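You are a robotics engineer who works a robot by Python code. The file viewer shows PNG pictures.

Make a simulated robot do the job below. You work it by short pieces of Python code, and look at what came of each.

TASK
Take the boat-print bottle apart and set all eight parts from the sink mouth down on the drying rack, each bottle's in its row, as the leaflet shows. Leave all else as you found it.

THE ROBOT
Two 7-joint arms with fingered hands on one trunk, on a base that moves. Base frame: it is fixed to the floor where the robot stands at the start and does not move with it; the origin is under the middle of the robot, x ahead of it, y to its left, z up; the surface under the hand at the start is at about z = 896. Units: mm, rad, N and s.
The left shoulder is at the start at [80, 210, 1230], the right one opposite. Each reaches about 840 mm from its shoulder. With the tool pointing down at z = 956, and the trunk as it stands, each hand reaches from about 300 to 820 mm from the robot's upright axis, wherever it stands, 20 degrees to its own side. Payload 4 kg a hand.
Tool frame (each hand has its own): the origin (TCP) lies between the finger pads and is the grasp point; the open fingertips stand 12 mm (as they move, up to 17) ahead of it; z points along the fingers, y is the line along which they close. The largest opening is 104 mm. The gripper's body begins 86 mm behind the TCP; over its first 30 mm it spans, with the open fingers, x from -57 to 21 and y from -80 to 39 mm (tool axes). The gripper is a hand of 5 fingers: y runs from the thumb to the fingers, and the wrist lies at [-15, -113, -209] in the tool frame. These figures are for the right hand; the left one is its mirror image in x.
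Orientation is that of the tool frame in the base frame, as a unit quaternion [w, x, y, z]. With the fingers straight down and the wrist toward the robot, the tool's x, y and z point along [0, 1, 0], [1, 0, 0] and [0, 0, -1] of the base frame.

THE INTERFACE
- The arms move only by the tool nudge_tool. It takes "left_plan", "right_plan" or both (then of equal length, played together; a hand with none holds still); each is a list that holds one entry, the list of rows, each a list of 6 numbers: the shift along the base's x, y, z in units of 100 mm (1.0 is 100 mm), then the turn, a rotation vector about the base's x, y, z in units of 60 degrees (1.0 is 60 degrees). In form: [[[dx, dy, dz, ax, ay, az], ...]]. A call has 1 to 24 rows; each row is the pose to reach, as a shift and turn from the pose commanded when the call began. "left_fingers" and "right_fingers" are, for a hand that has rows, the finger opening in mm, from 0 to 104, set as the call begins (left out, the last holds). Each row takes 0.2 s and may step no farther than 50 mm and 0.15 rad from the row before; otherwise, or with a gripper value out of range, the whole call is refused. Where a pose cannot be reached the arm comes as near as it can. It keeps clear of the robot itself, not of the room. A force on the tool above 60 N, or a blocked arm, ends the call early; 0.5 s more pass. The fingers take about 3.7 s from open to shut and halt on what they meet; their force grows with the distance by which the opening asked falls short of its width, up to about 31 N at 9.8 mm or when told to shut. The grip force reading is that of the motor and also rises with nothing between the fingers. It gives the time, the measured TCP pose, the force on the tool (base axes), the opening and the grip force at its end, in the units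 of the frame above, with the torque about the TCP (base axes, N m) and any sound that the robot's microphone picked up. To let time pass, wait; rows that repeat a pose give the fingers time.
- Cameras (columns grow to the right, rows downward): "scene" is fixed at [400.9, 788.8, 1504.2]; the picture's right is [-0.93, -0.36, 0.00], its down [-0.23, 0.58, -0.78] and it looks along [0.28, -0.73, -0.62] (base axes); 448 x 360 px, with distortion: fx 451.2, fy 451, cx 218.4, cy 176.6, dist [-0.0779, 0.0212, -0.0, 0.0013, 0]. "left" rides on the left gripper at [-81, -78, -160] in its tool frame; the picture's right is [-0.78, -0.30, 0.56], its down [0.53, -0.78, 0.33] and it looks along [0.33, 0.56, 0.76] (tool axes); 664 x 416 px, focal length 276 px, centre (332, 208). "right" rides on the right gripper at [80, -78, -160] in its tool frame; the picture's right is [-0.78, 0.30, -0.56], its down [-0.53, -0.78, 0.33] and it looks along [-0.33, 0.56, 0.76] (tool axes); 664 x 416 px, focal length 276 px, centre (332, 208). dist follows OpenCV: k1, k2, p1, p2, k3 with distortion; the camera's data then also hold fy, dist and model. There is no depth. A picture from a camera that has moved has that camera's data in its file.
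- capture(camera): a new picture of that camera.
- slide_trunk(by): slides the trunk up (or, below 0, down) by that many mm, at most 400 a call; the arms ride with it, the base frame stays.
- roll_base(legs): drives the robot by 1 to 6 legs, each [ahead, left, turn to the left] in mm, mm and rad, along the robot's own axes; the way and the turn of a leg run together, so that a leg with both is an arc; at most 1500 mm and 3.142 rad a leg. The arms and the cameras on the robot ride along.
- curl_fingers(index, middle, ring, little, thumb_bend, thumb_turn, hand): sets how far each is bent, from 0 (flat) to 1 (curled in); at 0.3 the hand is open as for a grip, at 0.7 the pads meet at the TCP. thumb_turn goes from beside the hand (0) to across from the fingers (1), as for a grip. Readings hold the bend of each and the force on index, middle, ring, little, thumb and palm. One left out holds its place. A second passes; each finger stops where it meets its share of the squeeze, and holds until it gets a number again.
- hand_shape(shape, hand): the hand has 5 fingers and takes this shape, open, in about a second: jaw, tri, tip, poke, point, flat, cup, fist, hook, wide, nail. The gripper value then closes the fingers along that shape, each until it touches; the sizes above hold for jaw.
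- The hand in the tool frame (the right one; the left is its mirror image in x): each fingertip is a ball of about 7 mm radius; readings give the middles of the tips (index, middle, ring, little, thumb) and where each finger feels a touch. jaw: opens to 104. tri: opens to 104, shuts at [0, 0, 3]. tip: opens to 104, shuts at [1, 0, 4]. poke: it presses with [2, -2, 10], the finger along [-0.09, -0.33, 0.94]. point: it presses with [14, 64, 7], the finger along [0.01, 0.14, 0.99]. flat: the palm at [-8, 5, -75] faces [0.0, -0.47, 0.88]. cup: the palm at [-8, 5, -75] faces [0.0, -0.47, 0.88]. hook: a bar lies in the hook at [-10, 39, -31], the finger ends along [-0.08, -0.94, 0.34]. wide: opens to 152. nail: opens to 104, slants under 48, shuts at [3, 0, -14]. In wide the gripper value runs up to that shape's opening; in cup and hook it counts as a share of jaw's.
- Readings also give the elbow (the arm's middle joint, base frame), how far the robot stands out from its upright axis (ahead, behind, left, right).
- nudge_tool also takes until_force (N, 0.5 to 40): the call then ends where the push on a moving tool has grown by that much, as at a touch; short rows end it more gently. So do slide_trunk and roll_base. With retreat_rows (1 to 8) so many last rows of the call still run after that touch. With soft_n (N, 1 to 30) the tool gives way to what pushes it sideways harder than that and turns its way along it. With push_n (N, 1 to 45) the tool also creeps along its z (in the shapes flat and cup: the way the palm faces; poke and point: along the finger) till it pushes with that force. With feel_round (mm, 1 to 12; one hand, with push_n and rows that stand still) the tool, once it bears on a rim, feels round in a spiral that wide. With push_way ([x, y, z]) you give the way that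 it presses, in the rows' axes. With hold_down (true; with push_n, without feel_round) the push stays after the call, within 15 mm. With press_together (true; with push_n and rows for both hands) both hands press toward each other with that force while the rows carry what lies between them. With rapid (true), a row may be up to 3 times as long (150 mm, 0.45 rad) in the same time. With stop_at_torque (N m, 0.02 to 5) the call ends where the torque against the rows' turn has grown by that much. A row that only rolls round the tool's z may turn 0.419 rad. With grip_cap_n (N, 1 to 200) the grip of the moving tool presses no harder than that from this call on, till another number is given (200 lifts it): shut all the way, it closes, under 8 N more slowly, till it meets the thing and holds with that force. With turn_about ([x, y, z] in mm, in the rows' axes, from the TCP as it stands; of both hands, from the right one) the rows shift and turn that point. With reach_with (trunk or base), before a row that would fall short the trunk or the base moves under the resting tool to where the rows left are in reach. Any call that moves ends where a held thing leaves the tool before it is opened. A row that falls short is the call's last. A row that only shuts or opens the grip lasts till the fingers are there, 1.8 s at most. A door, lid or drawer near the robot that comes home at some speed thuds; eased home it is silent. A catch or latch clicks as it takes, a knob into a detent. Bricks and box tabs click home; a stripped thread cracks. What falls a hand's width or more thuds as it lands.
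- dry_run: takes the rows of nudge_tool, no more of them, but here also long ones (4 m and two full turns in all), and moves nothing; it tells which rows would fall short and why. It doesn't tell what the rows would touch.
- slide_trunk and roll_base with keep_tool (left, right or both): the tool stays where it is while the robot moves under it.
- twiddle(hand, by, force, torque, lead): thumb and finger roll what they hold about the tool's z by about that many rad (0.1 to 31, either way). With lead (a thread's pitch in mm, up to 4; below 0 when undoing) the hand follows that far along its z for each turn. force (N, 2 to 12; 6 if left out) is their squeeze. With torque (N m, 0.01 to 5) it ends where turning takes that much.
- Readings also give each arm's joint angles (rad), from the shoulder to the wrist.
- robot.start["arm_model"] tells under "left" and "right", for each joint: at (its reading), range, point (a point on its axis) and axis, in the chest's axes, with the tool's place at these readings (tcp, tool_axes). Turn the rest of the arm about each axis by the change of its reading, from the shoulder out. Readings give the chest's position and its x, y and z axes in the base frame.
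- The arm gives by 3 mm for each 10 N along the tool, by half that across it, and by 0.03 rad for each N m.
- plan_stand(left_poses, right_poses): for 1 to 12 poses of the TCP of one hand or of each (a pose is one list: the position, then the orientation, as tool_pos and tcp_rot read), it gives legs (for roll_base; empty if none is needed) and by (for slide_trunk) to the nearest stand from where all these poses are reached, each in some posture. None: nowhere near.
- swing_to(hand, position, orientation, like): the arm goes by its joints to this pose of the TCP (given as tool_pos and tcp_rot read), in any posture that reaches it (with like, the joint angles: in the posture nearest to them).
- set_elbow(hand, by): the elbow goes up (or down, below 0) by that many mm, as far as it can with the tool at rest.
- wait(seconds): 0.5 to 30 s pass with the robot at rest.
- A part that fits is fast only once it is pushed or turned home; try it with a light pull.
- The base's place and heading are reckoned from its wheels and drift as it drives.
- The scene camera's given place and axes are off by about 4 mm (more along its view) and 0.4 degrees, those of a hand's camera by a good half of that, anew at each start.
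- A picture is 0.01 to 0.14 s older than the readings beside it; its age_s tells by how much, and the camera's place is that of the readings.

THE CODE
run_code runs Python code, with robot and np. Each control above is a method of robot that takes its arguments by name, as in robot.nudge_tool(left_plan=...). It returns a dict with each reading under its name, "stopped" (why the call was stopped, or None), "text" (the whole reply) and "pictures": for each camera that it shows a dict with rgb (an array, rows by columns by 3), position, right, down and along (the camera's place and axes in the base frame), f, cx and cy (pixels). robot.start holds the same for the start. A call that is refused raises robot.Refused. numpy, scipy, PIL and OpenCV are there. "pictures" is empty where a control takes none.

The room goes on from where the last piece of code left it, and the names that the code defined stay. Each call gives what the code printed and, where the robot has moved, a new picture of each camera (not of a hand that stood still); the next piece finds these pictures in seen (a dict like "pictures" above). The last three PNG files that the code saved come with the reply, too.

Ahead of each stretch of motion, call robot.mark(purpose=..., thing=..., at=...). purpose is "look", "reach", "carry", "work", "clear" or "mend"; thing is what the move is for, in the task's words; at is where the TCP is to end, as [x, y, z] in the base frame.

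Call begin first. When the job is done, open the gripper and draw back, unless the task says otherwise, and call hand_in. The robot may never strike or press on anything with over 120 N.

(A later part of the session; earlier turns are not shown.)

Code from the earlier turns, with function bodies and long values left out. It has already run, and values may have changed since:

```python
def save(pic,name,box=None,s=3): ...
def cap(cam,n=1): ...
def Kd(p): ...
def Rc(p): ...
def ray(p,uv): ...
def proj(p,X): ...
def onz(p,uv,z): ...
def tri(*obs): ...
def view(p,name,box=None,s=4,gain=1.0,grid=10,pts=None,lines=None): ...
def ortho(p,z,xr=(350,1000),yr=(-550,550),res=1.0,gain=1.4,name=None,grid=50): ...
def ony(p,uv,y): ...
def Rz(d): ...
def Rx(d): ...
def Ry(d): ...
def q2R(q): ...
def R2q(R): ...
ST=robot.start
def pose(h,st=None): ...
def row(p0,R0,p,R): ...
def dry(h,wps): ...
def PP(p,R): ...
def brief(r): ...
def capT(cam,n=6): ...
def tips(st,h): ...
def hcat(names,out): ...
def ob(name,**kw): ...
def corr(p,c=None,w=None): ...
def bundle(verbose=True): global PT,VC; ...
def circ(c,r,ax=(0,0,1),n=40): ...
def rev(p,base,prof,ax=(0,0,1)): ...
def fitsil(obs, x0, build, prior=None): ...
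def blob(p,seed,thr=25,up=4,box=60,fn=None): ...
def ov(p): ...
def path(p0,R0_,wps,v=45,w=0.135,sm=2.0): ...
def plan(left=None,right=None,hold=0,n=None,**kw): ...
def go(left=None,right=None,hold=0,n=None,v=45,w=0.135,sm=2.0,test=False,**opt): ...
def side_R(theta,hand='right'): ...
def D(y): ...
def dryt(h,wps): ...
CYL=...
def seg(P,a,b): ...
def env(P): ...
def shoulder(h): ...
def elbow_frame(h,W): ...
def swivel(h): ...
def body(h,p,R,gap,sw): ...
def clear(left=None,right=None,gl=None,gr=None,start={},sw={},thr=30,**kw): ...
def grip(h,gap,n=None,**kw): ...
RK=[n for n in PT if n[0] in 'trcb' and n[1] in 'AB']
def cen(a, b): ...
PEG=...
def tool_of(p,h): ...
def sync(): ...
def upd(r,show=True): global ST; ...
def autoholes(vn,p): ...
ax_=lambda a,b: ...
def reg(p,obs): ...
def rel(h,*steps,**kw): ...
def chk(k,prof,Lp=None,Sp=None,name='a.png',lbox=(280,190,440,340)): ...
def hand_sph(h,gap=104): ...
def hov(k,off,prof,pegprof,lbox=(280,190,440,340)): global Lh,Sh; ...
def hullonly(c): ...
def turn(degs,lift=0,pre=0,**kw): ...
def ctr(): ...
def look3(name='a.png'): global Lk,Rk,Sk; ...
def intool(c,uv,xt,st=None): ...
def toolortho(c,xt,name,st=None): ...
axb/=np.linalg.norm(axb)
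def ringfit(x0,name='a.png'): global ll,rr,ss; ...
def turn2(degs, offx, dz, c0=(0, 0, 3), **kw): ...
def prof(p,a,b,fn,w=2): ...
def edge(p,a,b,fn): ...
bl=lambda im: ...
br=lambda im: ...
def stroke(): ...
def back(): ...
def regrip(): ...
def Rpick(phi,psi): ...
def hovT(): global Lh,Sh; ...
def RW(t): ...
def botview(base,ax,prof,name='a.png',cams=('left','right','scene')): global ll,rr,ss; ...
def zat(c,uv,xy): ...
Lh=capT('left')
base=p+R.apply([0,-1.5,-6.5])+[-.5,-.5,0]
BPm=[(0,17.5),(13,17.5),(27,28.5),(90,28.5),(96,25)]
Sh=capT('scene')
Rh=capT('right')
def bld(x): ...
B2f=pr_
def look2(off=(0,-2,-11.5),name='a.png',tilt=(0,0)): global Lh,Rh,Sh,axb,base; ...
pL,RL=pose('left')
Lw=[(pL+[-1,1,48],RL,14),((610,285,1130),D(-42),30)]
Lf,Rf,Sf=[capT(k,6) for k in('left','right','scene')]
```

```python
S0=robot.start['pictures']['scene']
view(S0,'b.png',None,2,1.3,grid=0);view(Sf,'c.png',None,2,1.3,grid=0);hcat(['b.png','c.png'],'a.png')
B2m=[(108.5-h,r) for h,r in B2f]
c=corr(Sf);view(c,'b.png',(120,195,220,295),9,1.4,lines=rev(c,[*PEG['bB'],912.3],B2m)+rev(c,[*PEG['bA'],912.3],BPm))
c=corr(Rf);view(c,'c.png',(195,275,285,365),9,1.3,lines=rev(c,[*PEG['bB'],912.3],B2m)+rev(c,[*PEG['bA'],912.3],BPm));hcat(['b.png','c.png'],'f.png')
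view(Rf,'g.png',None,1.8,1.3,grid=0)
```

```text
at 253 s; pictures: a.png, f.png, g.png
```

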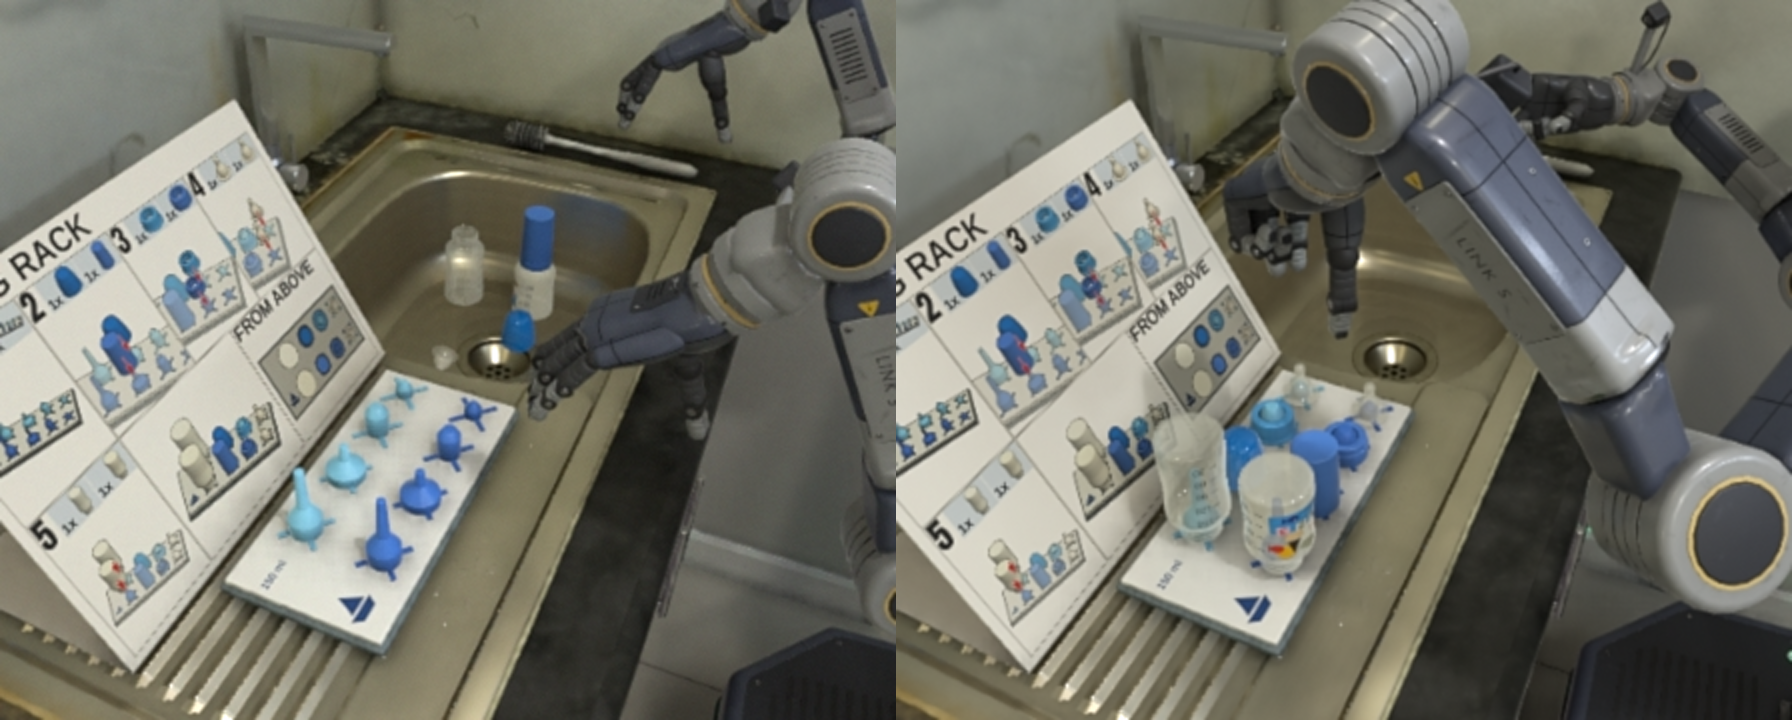

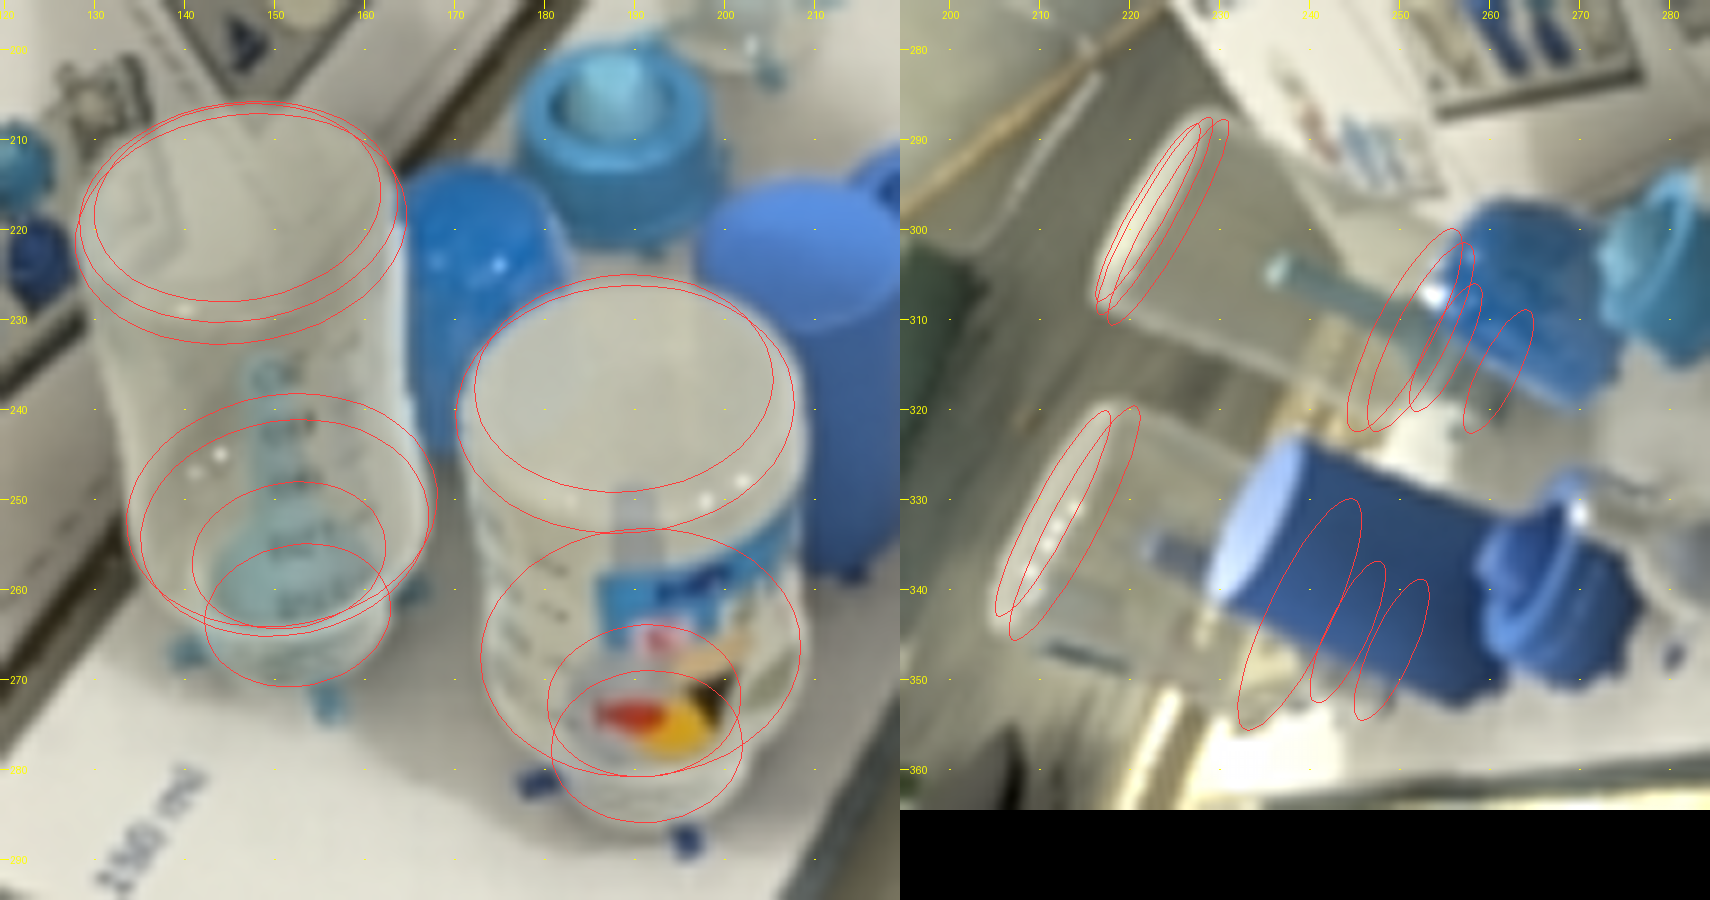

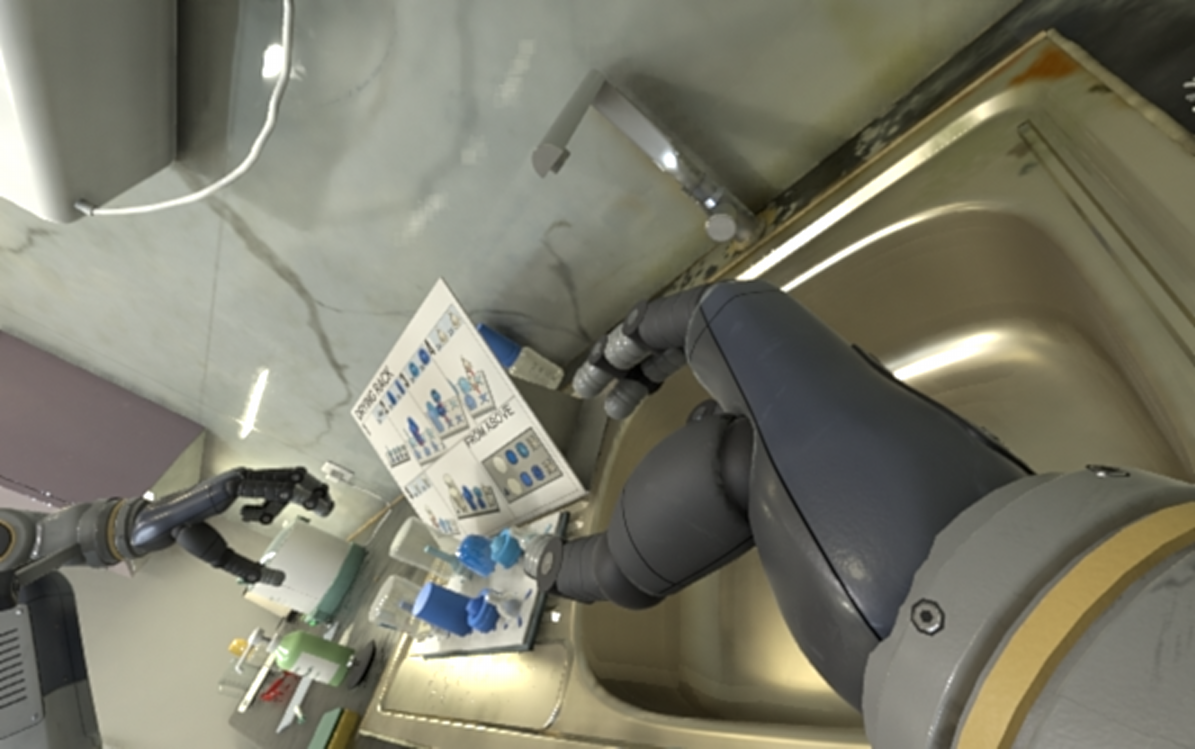

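Request:
hand_in()

```text
Handed in.
```

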